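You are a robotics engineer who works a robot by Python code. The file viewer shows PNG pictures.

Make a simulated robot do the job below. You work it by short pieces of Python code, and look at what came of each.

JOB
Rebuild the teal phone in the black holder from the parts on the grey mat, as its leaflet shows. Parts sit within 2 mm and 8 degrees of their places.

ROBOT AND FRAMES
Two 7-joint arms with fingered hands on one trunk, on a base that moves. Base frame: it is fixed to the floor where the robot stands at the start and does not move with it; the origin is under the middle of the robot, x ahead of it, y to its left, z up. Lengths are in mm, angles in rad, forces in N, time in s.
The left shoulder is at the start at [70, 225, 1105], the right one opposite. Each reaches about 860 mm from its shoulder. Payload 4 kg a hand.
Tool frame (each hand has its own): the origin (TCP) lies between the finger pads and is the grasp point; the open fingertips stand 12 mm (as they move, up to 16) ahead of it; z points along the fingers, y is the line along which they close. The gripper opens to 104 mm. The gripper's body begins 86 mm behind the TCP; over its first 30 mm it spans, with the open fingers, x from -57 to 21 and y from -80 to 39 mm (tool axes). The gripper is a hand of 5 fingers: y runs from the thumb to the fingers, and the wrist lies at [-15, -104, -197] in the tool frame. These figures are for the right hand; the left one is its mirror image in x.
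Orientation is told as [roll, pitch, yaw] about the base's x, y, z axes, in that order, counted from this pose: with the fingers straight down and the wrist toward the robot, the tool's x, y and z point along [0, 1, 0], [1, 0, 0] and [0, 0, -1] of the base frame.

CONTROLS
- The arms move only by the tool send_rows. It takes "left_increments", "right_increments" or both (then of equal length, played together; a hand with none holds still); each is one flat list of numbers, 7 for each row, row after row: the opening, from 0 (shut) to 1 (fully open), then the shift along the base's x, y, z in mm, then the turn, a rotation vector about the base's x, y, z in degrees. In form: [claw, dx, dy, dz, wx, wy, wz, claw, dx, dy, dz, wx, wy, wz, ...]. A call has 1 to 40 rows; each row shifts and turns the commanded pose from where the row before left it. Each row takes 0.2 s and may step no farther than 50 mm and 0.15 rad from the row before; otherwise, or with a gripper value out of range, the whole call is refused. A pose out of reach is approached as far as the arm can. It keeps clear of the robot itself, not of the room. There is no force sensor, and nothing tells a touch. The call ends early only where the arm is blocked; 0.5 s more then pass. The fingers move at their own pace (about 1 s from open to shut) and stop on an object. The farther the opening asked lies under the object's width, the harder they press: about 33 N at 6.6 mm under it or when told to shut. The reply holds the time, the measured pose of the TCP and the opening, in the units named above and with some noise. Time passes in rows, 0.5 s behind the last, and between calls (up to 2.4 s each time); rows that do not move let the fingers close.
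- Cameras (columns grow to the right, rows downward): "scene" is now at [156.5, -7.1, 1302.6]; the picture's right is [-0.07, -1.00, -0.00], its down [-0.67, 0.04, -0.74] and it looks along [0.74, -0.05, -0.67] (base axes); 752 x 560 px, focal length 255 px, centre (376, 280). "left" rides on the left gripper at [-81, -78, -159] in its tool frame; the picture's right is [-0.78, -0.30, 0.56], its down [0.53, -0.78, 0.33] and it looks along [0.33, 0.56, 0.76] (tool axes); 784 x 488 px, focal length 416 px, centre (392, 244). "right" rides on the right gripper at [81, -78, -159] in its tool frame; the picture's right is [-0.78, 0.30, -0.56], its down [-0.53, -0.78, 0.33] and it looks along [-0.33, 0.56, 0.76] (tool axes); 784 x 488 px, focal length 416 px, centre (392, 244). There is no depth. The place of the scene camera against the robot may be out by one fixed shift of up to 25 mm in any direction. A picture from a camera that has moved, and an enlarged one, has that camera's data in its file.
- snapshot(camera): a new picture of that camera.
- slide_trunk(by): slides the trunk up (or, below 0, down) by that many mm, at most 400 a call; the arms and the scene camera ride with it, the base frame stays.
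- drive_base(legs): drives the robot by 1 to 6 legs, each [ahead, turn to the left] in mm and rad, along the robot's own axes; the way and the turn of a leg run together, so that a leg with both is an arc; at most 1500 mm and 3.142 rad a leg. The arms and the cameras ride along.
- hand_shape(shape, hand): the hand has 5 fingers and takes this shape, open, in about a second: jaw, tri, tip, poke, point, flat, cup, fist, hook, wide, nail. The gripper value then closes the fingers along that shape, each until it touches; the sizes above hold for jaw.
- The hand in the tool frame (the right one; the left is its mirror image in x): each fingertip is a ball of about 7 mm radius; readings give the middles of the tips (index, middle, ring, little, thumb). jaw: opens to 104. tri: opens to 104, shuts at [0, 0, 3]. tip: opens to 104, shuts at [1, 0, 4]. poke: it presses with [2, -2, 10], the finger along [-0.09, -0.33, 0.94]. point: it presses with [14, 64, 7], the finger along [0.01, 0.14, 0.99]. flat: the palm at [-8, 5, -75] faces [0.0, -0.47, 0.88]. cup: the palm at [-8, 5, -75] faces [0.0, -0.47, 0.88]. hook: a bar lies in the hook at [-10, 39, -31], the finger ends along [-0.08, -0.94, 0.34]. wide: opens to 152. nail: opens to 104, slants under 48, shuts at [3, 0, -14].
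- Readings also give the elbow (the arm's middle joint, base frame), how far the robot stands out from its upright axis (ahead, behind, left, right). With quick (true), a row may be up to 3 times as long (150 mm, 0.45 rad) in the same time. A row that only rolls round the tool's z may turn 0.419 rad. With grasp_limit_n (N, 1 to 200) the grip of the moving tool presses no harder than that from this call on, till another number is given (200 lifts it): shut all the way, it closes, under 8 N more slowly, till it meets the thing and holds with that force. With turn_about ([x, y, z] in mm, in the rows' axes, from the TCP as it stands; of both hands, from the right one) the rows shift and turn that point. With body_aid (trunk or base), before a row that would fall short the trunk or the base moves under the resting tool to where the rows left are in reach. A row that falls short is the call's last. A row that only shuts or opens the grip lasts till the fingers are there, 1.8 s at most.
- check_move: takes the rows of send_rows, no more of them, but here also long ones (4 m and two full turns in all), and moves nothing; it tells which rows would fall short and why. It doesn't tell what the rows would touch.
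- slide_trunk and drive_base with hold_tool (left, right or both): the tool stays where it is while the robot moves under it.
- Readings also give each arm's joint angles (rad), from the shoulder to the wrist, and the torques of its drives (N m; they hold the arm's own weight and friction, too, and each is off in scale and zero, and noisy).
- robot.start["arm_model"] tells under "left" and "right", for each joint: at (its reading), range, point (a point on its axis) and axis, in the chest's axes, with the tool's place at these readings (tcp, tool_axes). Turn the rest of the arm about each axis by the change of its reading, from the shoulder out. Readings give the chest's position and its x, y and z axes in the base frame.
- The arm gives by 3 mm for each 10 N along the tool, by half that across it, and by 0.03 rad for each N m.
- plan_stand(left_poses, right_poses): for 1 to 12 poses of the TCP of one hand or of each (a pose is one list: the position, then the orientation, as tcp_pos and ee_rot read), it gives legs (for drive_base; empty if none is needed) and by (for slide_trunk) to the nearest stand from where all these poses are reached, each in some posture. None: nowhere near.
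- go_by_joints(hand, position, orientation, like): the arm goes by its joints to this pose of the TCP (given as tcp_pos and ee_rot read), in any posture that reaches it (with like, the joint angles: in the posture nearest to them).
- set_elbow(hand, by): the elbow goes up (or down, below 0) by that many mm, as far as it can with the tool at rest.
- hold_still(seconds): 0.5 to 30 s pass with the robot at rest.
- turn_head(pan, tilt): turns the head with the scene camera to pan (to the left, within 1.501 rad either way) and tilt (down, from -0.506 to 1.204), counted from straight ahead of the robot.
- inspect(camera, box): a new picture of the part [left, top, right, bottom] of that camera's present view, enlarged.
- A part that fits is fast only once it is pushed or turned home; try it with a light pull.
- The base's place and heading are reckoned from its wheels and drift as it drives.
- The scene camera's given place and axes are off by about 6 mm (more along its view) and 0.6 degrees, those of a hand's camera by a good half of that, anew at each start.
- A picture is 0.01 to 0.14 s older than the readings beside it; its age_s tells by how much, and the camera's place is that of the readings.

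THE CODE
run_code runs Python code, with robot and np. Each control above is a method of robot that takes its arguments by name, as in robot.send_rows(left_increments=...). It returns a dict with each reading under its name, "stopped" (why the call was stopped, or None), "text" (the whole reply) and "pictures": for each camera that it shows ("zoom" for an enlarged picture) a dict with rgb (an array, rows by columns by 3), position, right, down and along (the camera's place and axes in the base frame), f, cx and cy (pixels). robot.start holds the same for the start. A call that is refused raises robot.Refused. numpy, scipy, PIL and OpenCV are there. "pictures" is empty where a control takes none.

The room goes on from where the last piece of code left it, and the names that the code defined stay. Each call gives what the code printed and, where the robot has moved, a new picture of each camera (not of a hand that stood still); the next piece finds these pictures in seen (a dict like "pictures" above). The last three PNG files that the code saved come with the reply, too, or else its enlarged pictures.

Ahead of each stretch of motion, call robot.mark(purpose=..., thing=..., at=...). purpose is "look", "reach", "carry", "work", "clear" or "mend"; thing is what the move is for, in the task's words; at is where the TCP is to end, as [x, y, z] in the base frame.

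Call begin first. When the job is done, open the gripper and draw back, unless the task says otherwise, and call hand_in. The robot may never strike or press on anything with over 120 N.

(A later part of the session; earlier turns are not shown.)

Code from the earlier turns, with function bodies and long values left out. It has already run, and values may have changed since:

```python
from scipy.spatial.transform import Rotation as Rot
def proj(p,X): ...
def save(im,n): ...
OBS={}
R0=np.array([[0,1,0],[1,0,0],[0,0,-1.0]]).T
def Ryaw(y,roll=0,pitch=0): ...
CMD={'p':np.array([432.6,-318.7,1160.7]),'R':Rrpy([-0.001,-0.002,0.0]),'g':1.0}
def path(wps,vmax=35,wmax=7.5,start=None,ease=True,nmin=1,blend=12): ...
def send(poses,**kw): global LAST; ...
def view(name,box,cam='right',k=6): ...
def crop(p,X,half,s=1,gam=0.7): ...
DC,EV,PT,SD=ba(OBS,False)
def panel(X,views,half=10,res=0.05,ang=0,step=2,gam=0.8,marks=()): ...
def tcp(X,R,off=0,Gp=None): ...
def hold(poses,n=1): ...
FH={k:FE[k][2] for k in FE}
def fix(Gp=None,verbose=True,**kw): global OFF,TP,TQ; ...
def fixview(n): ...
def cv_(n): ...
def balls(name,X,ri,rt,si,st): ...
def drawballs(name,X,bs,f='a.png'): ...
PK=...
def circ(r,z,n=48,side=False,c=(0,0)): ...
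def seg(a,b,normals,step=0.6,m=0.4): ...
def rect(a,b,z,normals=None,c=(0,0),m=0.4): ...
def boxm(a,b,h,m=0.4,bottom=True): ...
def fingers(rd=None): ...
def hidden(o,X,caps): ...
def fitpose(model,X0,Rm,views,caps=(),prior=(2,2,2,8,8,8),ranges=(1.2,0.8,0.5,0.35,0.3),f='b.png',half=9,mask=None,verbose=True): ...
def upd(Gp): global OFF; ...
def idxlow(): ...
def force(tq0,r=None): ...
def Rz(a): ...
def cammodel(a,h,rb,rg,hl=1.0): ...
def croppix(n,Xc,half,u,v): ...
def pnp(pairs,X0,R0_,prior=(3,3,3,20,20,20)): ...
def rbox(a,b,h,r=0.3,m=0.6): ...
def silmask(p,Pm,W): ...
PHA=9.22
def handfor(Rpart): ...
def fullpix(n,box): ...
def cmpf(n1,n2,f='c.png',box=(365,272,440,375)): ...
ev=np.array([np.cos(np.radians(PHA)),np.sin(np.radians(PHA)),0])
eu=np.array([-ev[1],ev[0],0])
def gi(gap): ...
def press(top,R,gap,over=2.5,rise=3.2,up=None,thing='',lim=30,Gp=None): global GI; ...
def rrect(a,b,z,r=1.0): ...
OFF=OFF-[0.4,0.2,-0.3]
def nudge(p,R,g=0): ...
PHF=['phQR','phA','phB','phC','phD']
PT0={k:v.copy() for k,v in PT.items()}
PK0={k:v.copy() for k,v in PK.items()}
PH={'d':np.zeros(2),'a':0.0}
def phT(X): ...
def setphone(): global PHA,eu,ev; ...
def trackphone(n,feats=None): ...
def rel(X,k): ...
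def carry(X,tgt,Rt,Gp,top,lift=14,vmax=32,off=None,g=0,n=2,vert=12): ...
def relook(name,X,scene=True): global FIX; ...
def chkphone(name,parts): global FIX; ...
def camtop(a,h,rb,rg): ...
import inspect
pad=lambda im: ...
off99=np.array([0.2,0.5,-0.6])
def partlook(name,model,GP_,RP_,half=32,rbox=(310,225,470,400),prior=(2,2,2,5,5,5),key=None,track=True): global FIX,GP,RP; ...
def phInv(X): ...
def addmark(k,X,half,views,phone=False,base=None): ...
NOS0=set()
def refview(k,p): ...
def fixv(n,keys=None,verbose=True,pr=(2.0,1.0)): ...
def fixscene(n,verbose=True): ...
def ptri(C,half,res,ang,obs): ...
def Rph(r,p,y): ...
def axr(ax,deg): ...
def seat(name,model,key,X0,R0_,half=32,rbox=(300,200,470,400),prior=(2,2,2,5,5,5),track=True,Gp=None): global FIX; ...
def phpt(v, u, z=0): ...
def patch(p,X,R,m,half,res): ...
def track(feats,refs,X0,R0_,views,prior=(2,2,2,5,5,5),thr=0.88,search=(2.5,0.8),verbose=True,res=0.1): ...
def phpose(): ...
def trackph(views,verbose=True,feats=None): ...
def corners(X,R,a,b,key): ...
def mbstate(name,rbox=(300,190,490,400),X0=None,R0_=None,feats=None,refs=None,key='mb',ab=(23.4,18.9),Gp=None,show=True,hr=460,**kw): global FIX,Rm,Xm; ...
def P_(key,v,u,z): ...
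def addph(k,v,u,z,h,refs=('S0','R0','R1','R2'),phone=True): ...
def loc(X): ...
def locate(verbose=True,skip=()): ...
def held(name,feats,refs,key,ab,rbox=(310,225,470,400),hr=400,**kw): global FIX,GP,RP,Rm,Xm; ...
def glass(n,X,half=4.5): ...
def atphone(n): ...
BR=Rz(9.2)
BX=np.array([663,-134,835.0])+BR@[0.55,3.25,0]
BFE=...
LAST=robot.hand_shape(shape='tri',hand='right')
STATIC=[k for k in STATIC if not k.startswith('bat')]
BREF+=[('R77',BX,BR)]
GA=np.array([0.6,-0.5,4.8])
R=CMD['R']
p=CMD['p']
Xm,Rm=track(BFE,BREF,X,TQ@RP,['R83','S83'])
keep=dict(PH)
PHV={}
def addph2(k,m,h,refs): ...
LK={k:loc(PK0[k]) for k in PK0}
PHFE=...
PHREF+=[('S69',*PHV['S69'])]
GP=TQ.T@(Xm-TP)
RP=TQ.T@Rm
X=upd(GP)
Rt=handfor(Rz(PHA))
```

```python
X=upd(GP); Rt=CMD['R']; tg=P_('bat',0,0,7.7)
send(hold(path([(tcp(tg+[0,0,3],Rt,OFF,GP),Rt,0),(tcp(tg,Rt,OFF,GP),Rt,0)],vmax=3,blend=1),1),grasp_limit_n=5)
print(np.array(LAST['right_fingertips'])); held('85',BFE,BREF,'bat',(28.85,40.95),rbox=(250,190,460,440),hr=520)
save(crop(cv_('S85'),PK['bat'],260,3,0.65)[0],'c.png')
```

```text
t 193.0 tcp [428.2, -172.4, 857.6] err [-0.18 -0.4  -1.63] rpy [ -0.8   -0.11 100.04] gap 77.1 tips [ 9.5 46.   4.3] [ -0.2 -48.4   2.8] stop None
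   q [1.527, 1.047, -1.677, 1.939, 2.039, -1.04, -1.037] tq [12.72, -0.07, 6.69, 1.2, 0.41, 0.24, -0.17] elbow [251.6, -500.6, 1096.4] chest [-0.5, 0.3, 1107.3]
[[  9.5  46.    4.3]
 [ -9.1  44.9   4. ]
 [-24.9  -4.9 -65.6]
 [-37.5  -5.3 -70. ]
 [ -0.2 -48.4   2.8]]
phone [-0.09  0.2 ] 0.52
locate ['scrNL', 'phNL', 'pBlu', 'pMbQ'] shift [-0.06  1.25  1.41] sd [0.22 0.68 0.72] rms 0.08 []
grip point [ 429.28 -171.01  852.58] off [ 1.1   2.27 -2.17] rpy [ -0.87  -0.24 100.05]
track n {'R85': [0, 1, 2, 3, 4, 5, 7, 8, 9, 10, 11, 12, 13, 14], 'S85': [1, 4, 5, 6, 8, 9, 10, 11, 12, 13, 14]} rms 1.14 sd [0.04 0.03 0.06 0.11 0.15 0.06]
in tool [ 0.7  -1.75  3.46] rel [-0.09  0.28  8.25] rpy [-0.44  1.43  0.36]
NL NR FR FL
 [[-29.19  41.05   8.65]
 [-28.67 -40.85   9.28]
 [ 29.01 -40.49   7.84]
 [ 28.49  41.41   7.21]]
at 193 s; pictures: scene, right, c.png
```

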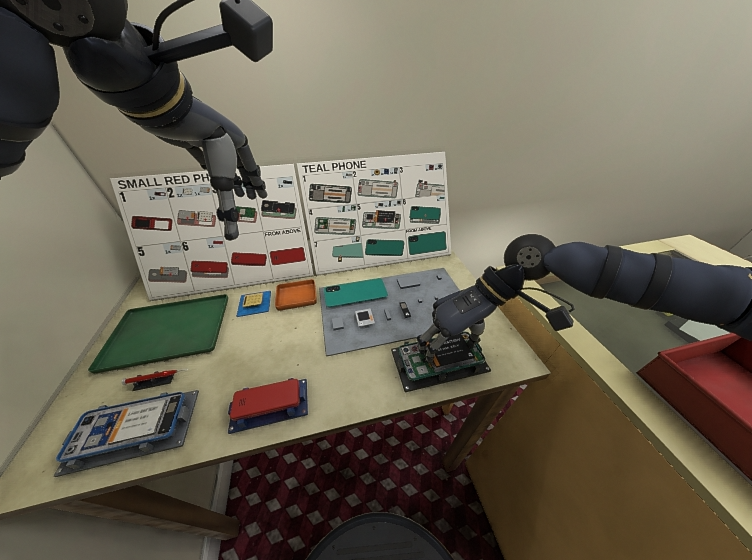

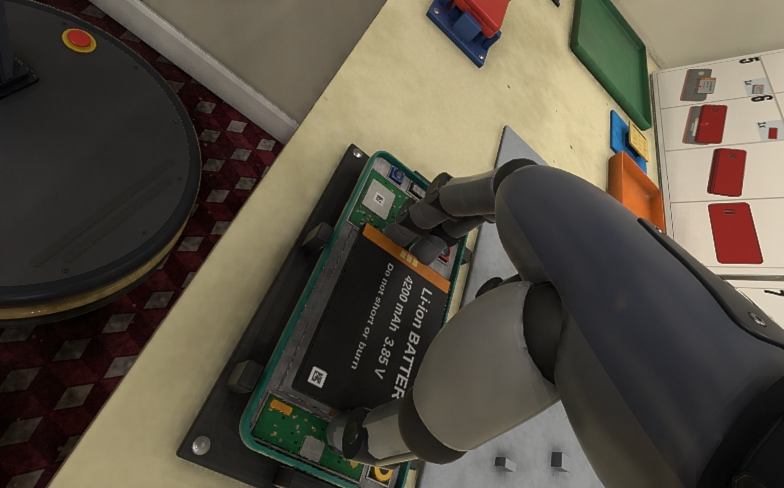

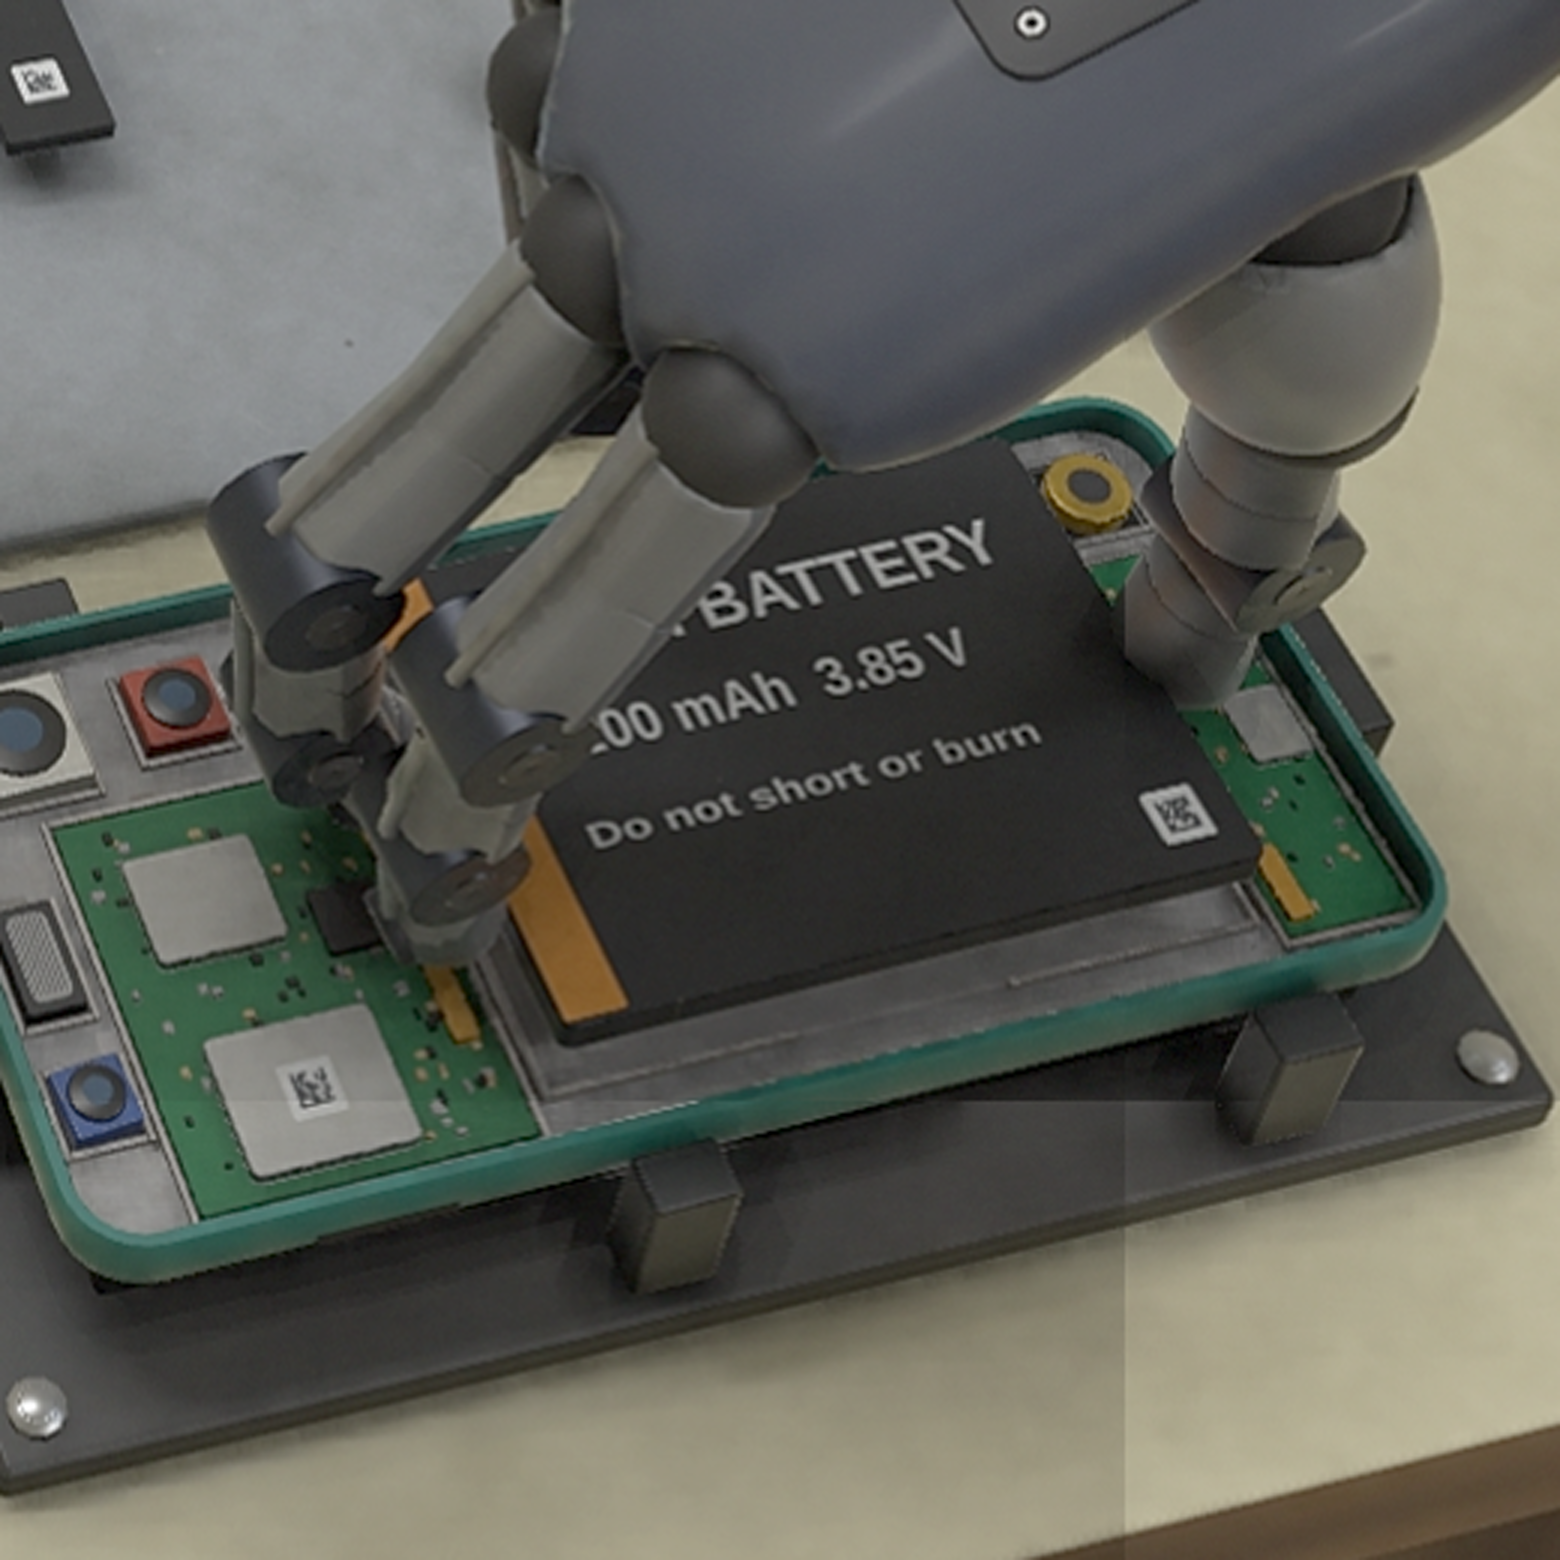

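```python
save(np.hstack([panel(phpt(-45,-65,-16.3),[n],half=9,res=0.05,ang=9.22) for n in['S0','R0','R1','R2']]),'a.png')
print(loc(PT['scrNL']))
keep=dict(PH); trackph(['S75'],False); PHV['R75']=phpose(); PH.update(keep); setphone()
addph2('pSubO',LK['sub']+[-20.5,4,1.6],3.0,['R75','S75']) if PHV.update(S75=PHV['R75']) is None else 0
addph2('pSubC',LK['sub']+[-16.3,-3.5,1.0],2.4,['R75','S75'])
```

```text
[-42.07 100.97 -16.3 ]
phone [0.01 0.28] 0.54
at 193 s; pictures: a.png
```

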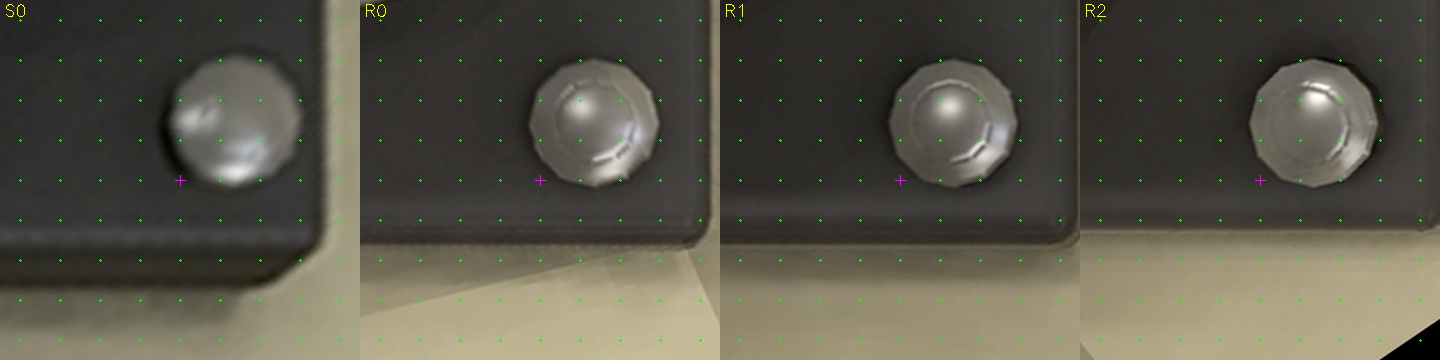

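```python
addph('scrNR',-42.1,-67.7,-16.3,4.2,phone=False)
src=inspect.getsource(locate).replace("min(FH[k],5),3,0.1,Xb=PT[k])","min(FH[k],5),6 if k.startswith('spot') else 3,0.1,Xb=PT[k])")
exec(src)
FIX=STATIC+PHF; held('85',BFE,BREF,'bat',(28.85,40.95),rbox=(250,190,460,440),hr=520)
save(crop(cv_('R85'),TP+TQ@np.array([0,46,2.]),330,2,0.6)[0],'c.png')
```

```text
phone [-0.09  0.2 ] 0.52
locate ['spot7', 'spotA', 'spotB', 'spotC', 'spotD', 'scrNL', 'scrNR', 'phNL', 'pBlu', 'pMbQ', 'pSubO', 'pSubC'] shift [-0.18  0.93  1.75] sd [0.06 0.07 0.16] rms 0.11 [('scrNR', [-0.05, 0.33]), ('phNL', [0.16, 0.26])]
grip point [ 429.02 -171.91  853.92] off [ 0.97  1.94 -1.84] rpy [ -0.83  -0.2  100.08]
track n {'R85': [0, 1, 2, 3, 4, 5, 7, 8, 9, 10, 11, 12, 13, 14], 'S85': [1, 4, 5, 6, 8, 9, 10, 11, 12, 13, 14]} rms 0.99 sd [0.03 0.03 0.05 0.11 0.14 0.05]
in tool [ 0.44 -1.52  3.93] rel [-0.01  0.21  8.12] rpy [-0.35  1.28  0.42]
NL NR FR FL
 [[-29.15  40.95   8.51]
 [-28.55 -40.95   9.01]
 [ 29.14 -40.53   7.72]
 [ 28.53  41.37   7.22]]
at 193 s; pictures: c.png
```

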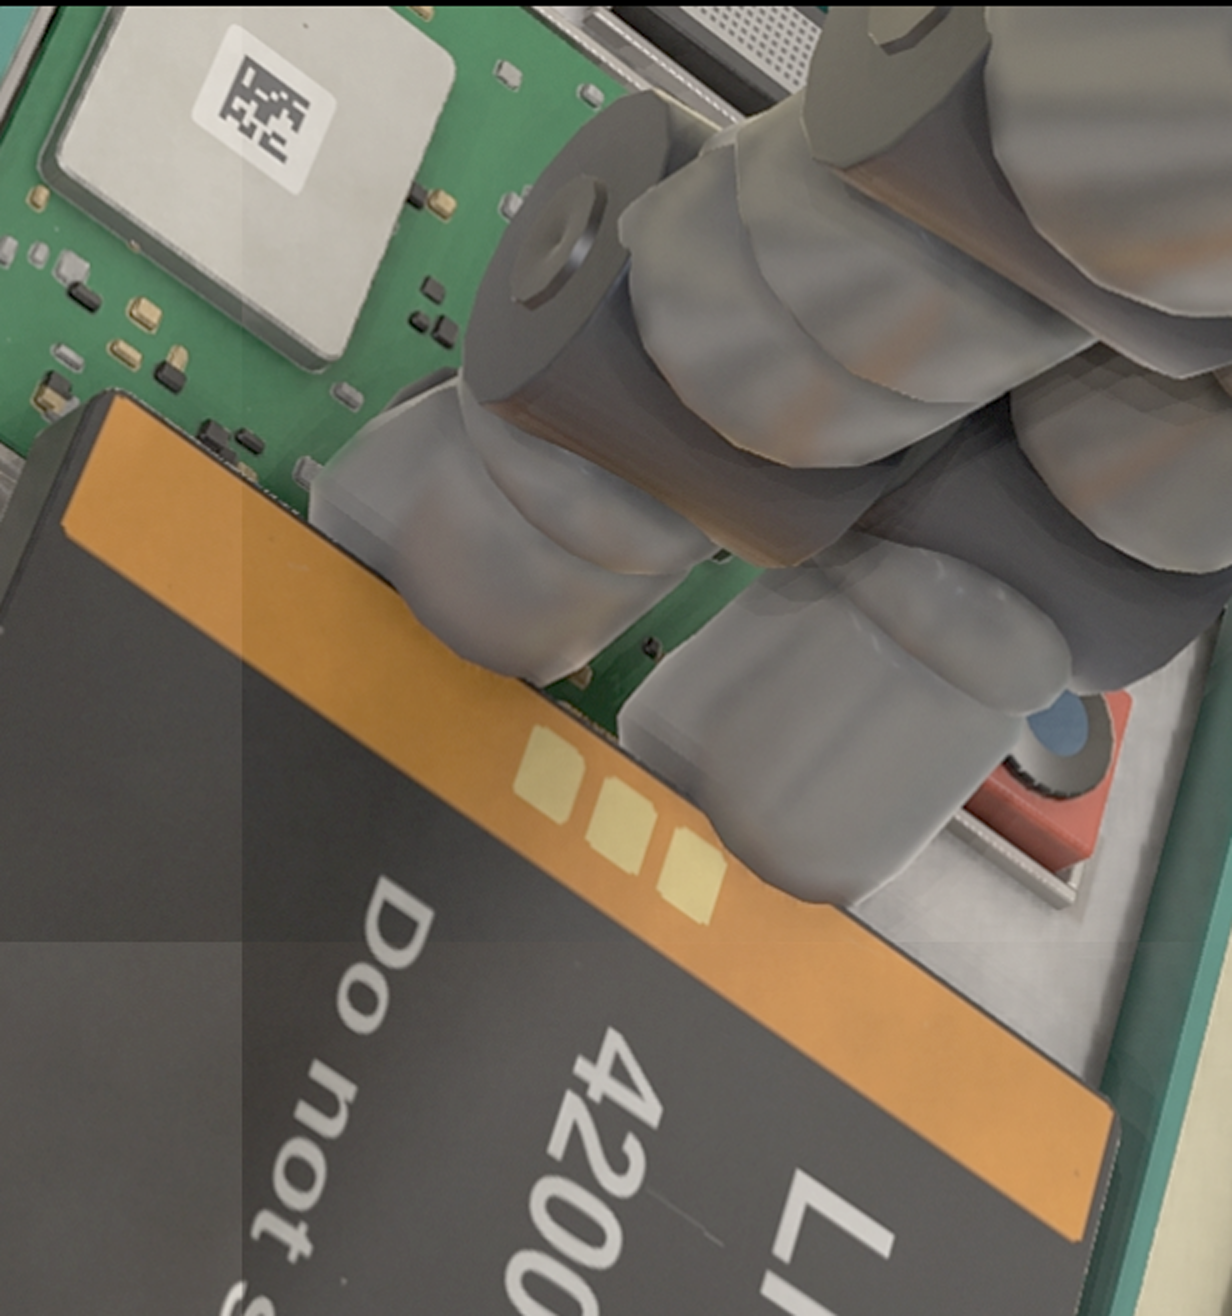

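```python
X=upd(GP); Rt=Rz(-0.55)@CMD['R']
send([(tcp(X-0.1*eu,Rt,OFF,GP),Rt,0)]*2)
held('86',BFE,BREF,'bat',(28.85,40.95),rbox=(250,190,460,440),hr=420)
```

```text
t 193.5 tcp [428.1, -172.4, 857.8] err [-0.31 -0.3  -1.43] rpy [-0.86  0.11 99.58] gap 78.3 tips [ 9.5 46.   4.3] [ -0.2 -48.4   2.8] stop None
   q [1.531, 1.045, -1.681, 1.943, 2.032, -1.038, -1.021] tq [13.26, 0.12, 6.11, 0.86, 0.19, 0.23, -0.13] elbow [254.5, -502.1, 1097.4] chest [-0.7, 0.4, 1107.3]
phone [-0.07  0.2 ] 0.53
locate ['spot7', 'spotA', 'spotB', 'spotC', 'spotD', 'scrNR', 'pSubO', 'pSubC'] shift [-1.03  2.4   0.7 ] sd [0.1  0.07 0.27] rms 0.09 [('scrNR', [0.04, 0.34])]
grip point [ 429.05 -171.7   853.7 ] off [ 0.77  1.97 -1.59] rpy [-0.76  0.18 99.61]
track n {'R86': [0, 1, 2, 3, 4, 5, 7, 8, 9, 10, 11, 12, 13, 14], 'S86': [1, 4, 5, 6, 8, 9, 10, 11, 12, 13, 14]} rms 1.04 sd [0.03 0.03 0.06 0.11 0.15 0.05]
in tool [ 0.76 -1.55  4.16] rel [-0.53  0.15  8.13] rpy [-0.49  1.38 -0.39]
NL NR FR FL
 [[-29.1   41.3    8.48]
 [-29.64 -40.6    9.18]
 [ 28.04 -41.     7.79]
 [ 28.58  40.9    7.09]]
at 194 s; pictures: scene, a.png
```

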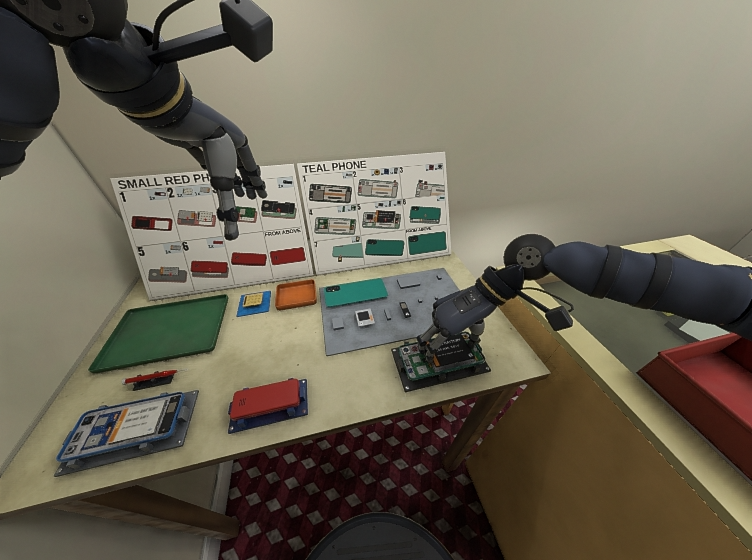

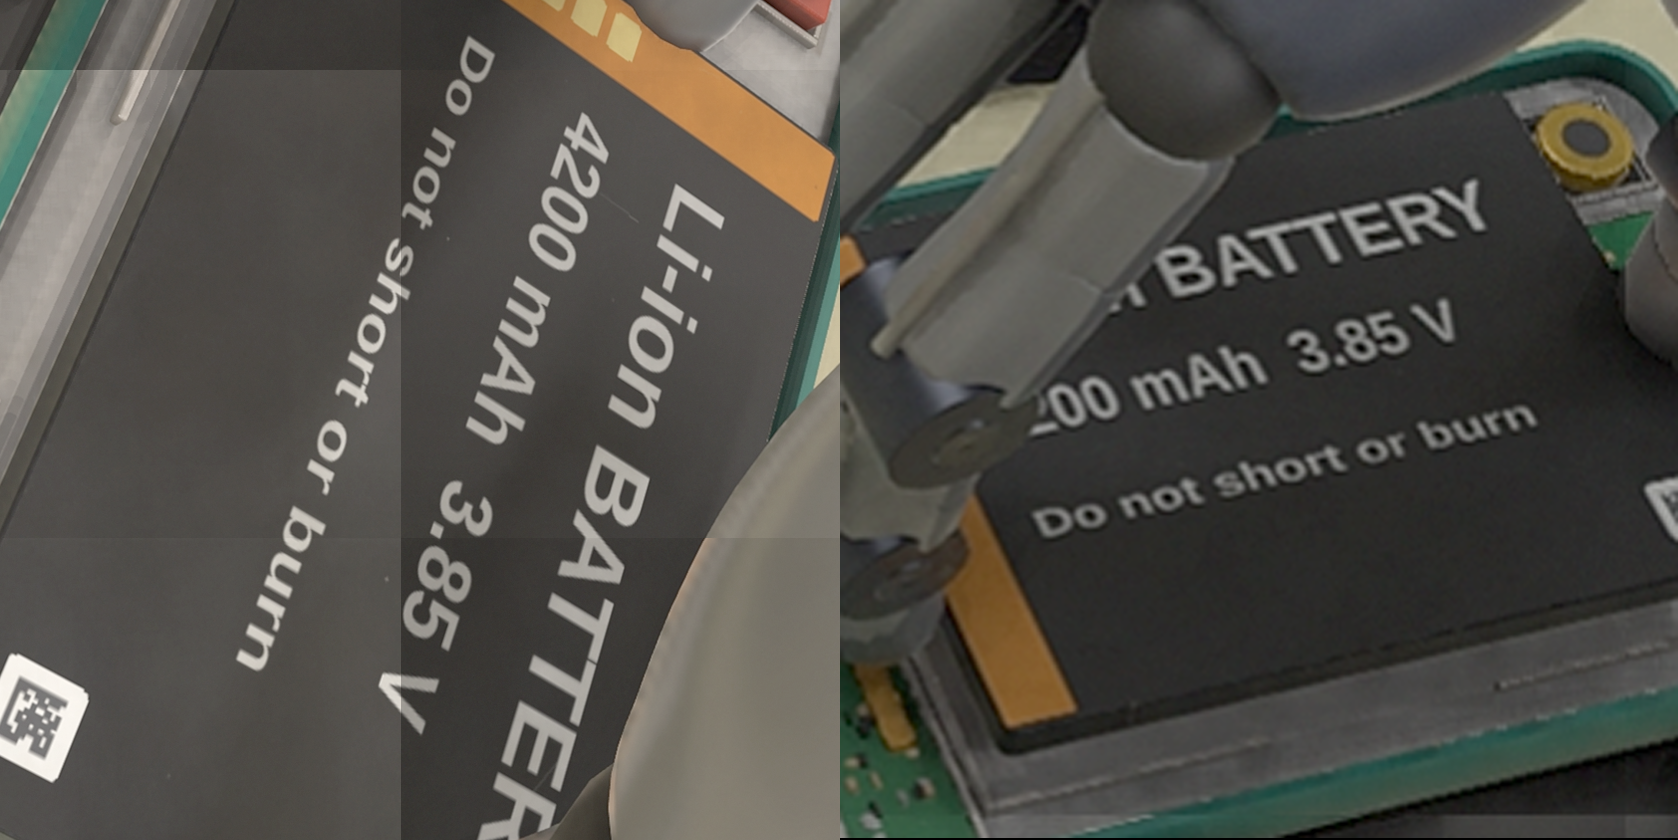

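```python
X=upd(GP); Rt=Rz(0.15)@CMD['R']
send([(tcp(X+0.6*ev,Rt,OFF,GP),Rt,0)]*2)
held('87',BFE,BREF,'bat',(28.85,40.95),rbox=(250,190,460,440),hr=420)
c=corners(Xm,Rm,28.85,40.95,'bat')
if np.abs(c[:,0]).max()<29.45 and np.abs(c[:,1]).max()<41.45:
    send([(CMD['p'],CMD['R'],87/104)]*2,grasp_limit_n=30); GI=GP.copy()
    mbstate('88',rbox=(250,190,460,440),X0=P_('bat',0,0,0.6),R0_=Rz(PHA),feats=BFE,refs=BREF,key='bat',ab=(28.85,40.95),hr=420)
```

```text
t 194.0 tcp [428.1, -172.4, 857.8] err [-0.9  -0.4  -1.43] rpy [-0.86  0.11 99.58] gap 78.3 tips [ 9.5 46.   4.3] [ -0.2 -48.4   2.8] stop None
   q [1.531, 1.045, -1.679, 1.943, 2.032, -1.038, -1.021] tq [12.83, 0.04, 6.33, 0.78, 0.16, 0.19, -0.14] elbow [254.5, -502.1, 1097.4] chest [-0.6, 0.3, 1107.3]
phone [-0.06  0.21] 0.53
locate ['spot7', 'spotA', 'spotB', 'spotC', 'spotD', 'scrNR', 'pSubO', 'pSubC'] shift [-1.08  2.42  0.67] sd [0.1  0.07 0.28] rms 0.09 [('scrNR', [0.05, 0.35])]
grip point [ 428.81 -171.81  853.47] off [ 0.23  1.84 -1.59] rpy [-0.77  0.17 99.63]
track n {'R87': [0, 1, 2, 3, 4, 5, 7, 8, 9, 10, 11, 12, 13, 14], 'S87': [1, 4, 5, 6, 8, 9, 10, 11, 12, 13, 14]} rms 1.05 sd [0.03 0.03 0.06 0.11 0.15 0.05]
in tool [ 0.77 -1.54  4.15] rel [-0.5   0.11  8.14] rpy [-0.49  1.38 -0.36]
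NL NR FR FL
 [[-29.09  41.24   8.49]
 [-29.6  -40.65   9.19]
 [ 28.09 -41.02   7.79]
 [ 28.59  40.88   7.1 ]]
at 194 s; pictures: scene, a.png
```

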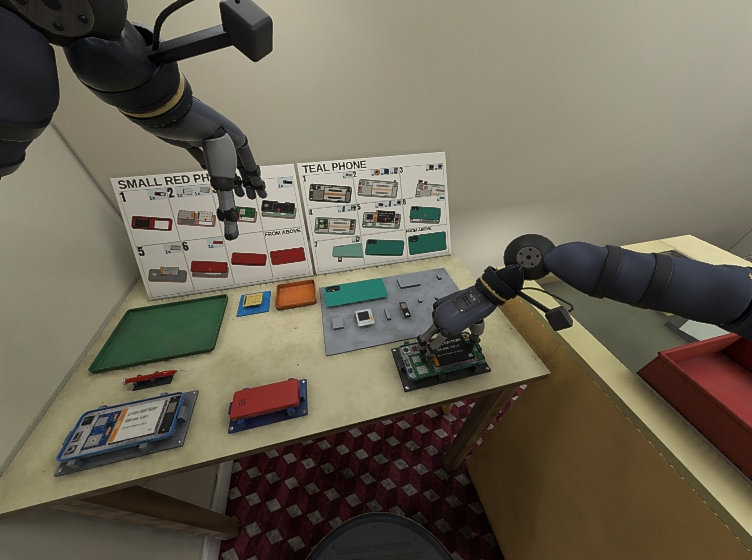

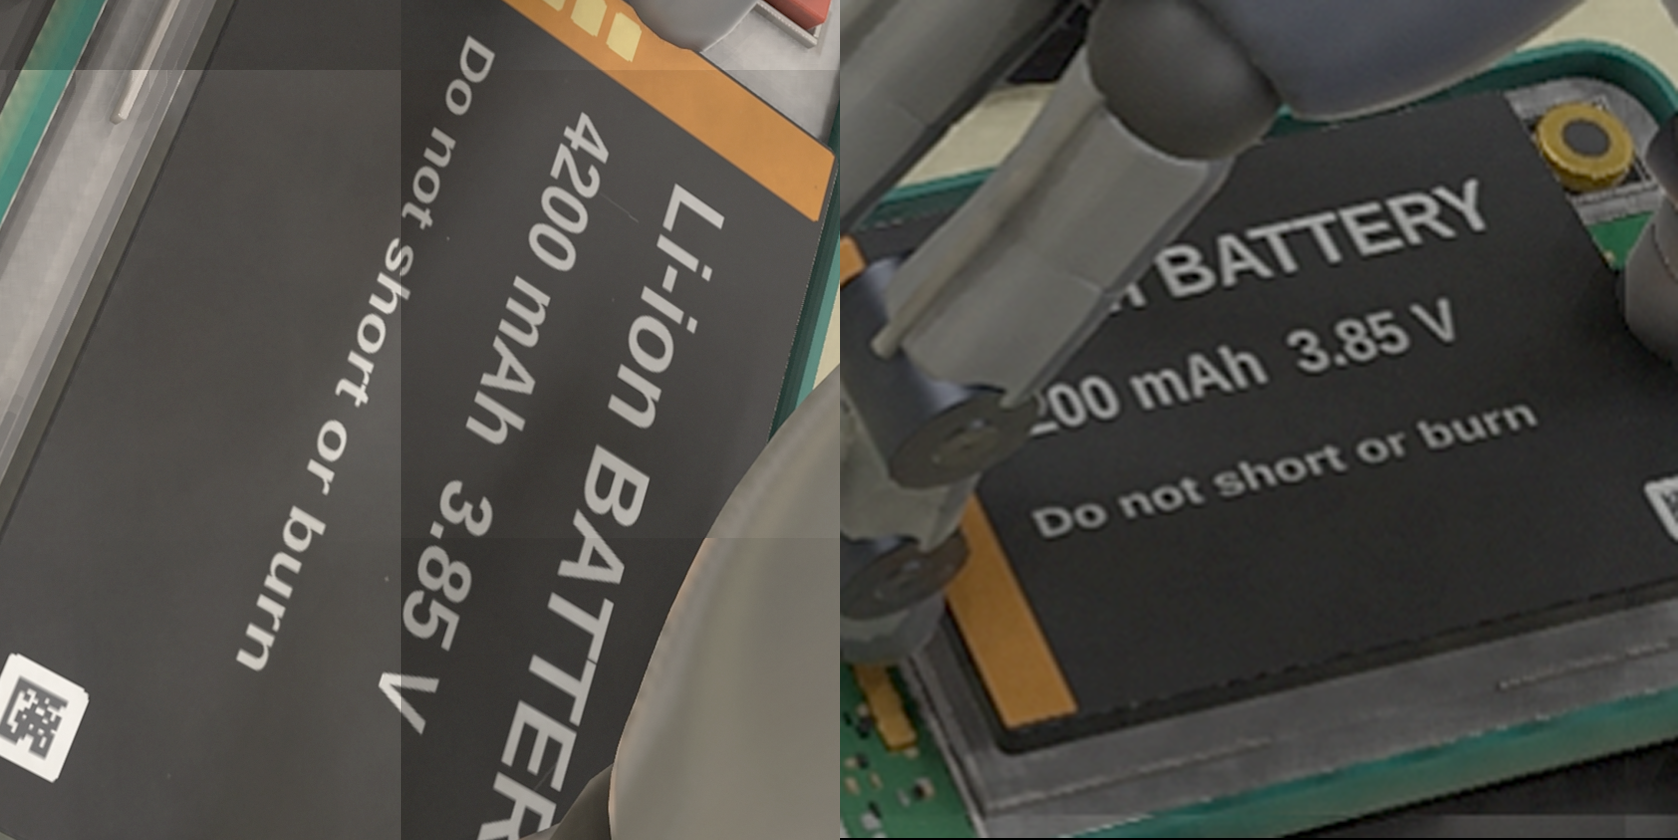

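```python
p=CMD['p']+0.5*ev; R=CMD['R']
send([(p,R,0)]*2+[(p,R,87/104)]*2); GI=GP.copy()
mbstate('88',rbox=(250,190,460,440),X0=P_('bat',0,0,0.6),R0_=Rz(PHA),feats=BFE,refs=BREF,key='bat',ab=(28.85,40.95),hr=420)
save(crop(cv_('S88'),PK['bat'],260,3,0.65)[0],'c.png'); print(np.array(LAST['right_fingertips']))
```

```text
t 195.5 tcp [428.4, -172.8, 857.7] err [-1.09 -0.89 -1.53] rpy [-0.86  0.23 99.52] gap 86.0 tips [ 8.4 50.5  3.6] [  0.5 -51.6   3. ] stop None
   q [1.531, 1.047, -1.681, 1.943, 2.03, -1.038, -1.019] tq [12.96, -0.82, 6.1, 1.32, 0.37, 0.24, -0.11] elbow [254.5, -502.1, 1097.4] chest [-0.5, 0.2, 1107.3]
phone [-0.05  0.28] 0.51
locate ['spot7', 'spotA', 'spotB', 'spotC', 'spotD', 'scrNR', 'pSubO', 'pSubC'] shift [-1.05  2.39  0.75] sd [0.1  0.07 0.27] rms 0.09 [('scrNR', [0.03, 0.33])]
grip point [ 429.06 -172.18  853.4 ] off [ 0.01  1.38 -1.68] rpy [-0.78  0.23 99.56]
hand point [-0.33 -0.37  8.06]
track n {'R88': [0, 1, 2, 3, 4, 5, 7, 8, 9, 10, 11, 12, 13, 14], 'S88': [1, 4, 5, 6, 8, 9, 10, 11, 12, 13]} rms 0.94 sd [0.03 0.03 0.06 0.12 0.16 0.05]
rel [ 0.7  -0.32  1.05] rpy [-0.25 -1.72 -1.23]
NL NR FR FL
 [[-27.24  41.24   0.01]
 [-29.01 -40.64   0.37]
 [ 28.65 -41.88   2.1 ]
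 [ 30.42  40.     1.74]]
[[  8.4  50.5   3.6]
 [ -8.7  50.1   4.6]
 [-25.7  -4.2 -64.6]
 [-37.5  -5.3 -70. ]
 [  0.5 -51.6   3. ]]
at 196 s; pictures: scene, right, a.png, c.png
```

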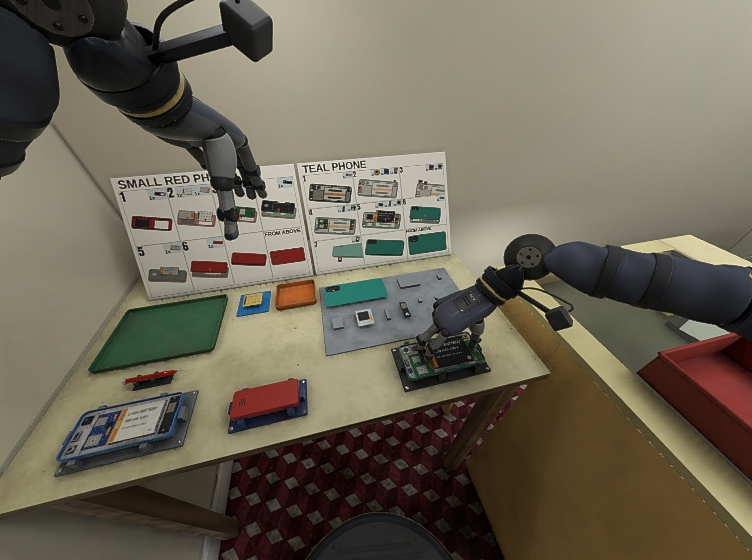

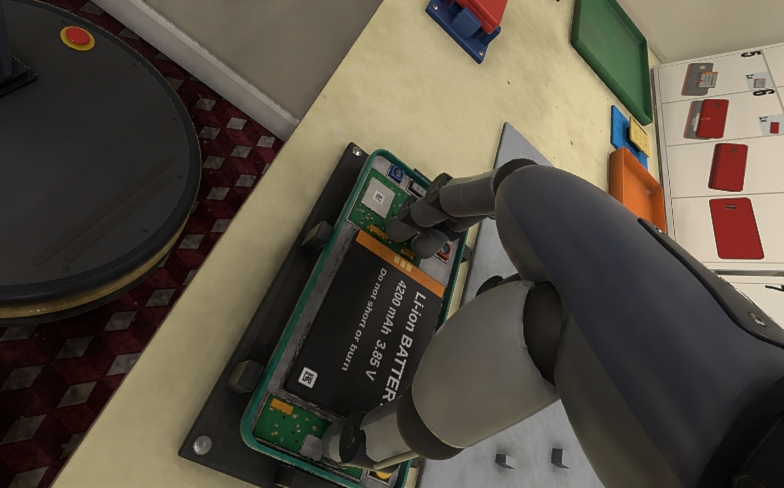

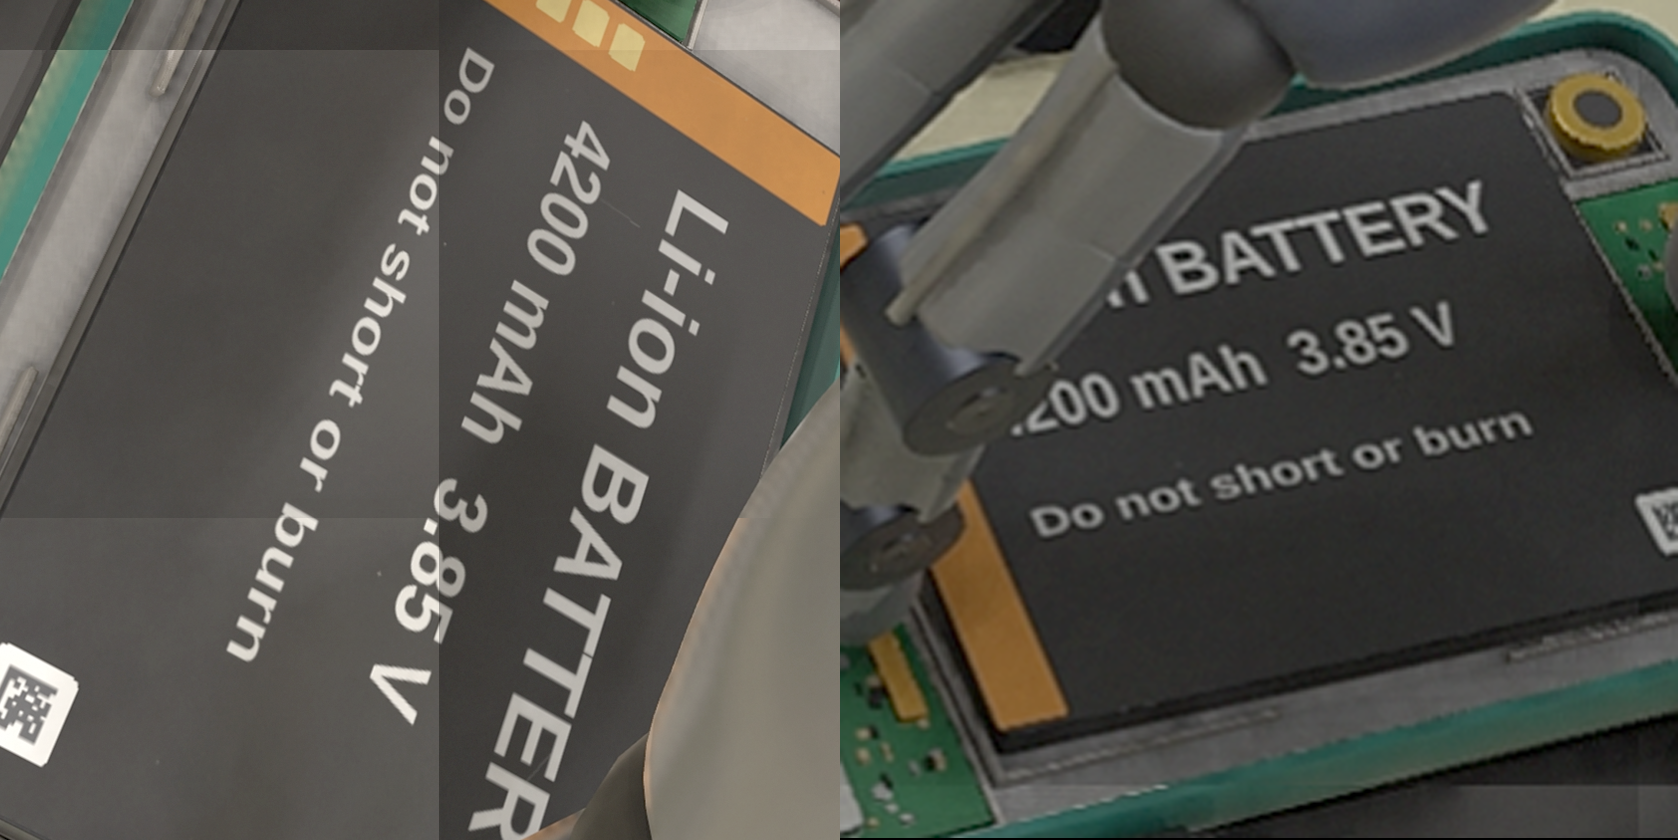

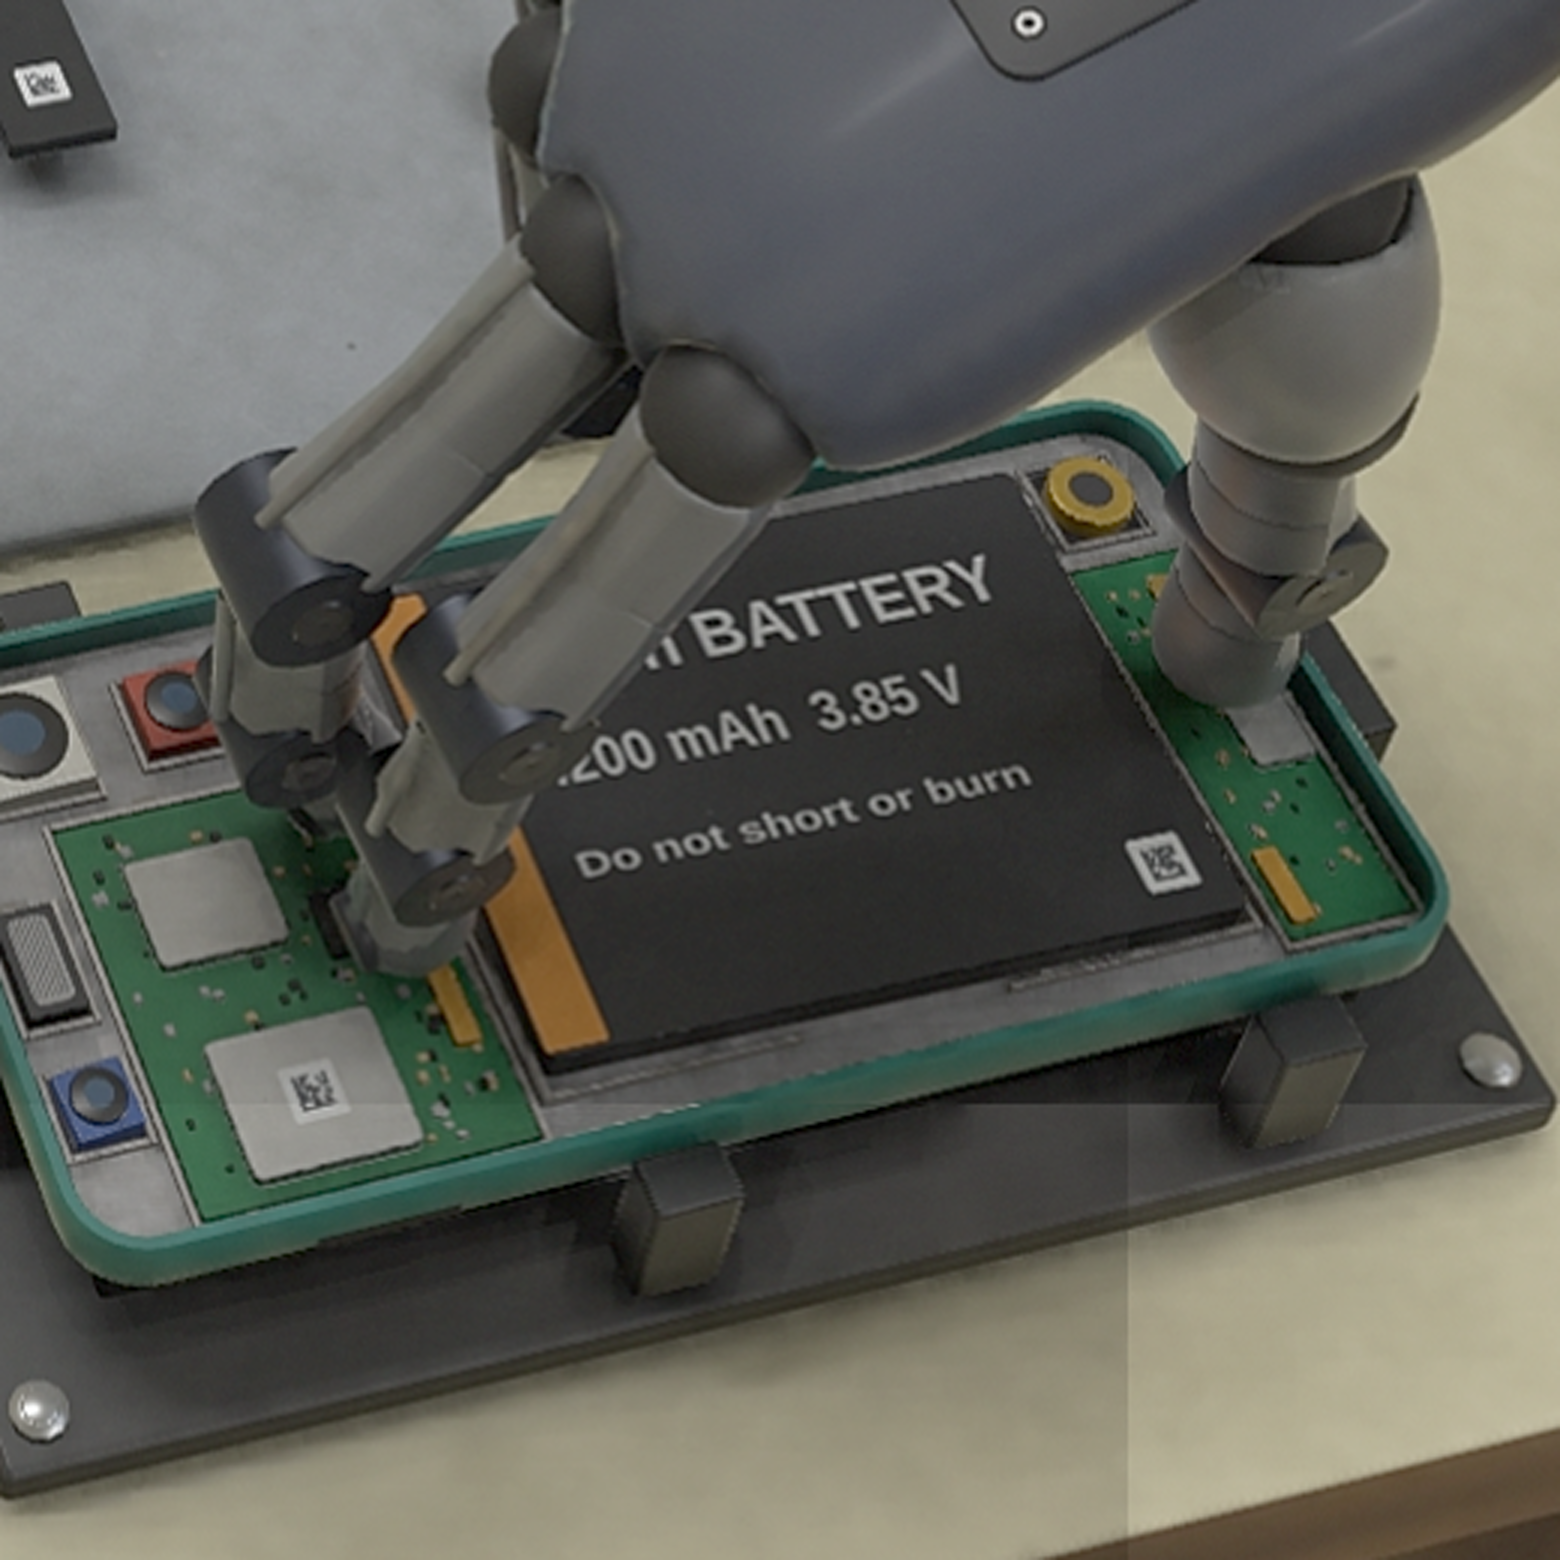

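```python
GI=np.array([9.3,50.5,9.3]); R=CMD['R']; g=CMD['g']; X=upd(GI); print(rel(X,'bat')); offF=np.array([0.2,1.2,-1.6])
robot.mark(purpose="mend", thing="battery: square it in its bay", at=[float(x) for x in tcp(P_('bat',29,32,4.2),R,offF,GI)])
ps=path([(CMD['p']+[0,0,8],R,g)],vmax=5,ease=False); st=dict(p=ps[-1][0],R=R,g=g)
ps+=path([(tcp(P_('bat',34.5,30,10.5),R,offF,GI),R,g),(tcp(P_('bat',34.5,30,5.6),R,offF,GI),R,g)],vmax=16,start=st,blend=2.5)
send(hold(ps,1)); tqF=np.array(LAST['right_joint torques'])
BK=dict(feats=BFE,refs=BREF+[('S88',Xm,Rm)],key='bat',ab=(28.85,40.95),hr=420)
mbstate('89',rbox=(200,160,440,440),**BK)
```

```text
[-8.63 51.67  2.58]
t 197.3 tcp [475.2, -186.2, 859.2] err [-0.33 -0.41 -2.9 ] rpy [-0.69  0.34 99.58] gap 87.2 tips [ 8.  51.1  3.7] [  0.5 -51.6   3. ] stop None
   q [1.548, 0.974, -1.679, 1.749, 2.107, -1.108, -1.136] tq [14.39, -0.39, 6.53, 1.1, 0.39, 0.25, -0.07] elbow [270.8, -486.9, 1095.9] chest [-0.4, -0.1, 1105.0]
phone [0.01 0.22] 0.53
locate ['spot5', 'spot6', 'spot7', 'spotA', 'spotB', 'spotC', 'spotD', 'scrNL', 'scrNR', 'phNL', 'phFL', 'pSil', 'pBlu', 'pEar', 'pMbQ', 'pSubO', 'pSubC'] shift [-0.04  0.75  0.51] sd [0.05 0.07 0.12] rms 0.1 [('scrNL', [0.08, -0.34]), ('pSubO', [-0.27, -0.17])]
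grip point [ 458.46 -135.83  850.76] off [ 0.41  1.72 -1.78] rpy [-0.7   0.28 99.63]
hand point [34.76 30.54  5.42]
track n {'R89': [0, 1, 2, 3, 4, 5, 6, 7, 8, 9, 10, 11, 12], 'S89': [0, 1, 2, 3, 4, 5, 6, 7, 8, 9, 10, 11, 12, 13, 14]} rms 0.51 sd [0.02 0.02 0.04 0.09 0.16 0.04]
rel [ 0.8  -0.35  1.  ] rpy [-0.09 -1.88 -1.24]
NL NR FR FL
 [[-27.14  41.21  -0.02]
 [-28.92 -40.67   0.11]
 [ 28.74 -41.92   2.01]
 [ 30.51  39.96   1.88]]
at 197 s; pictures: scene, right, a.png
```

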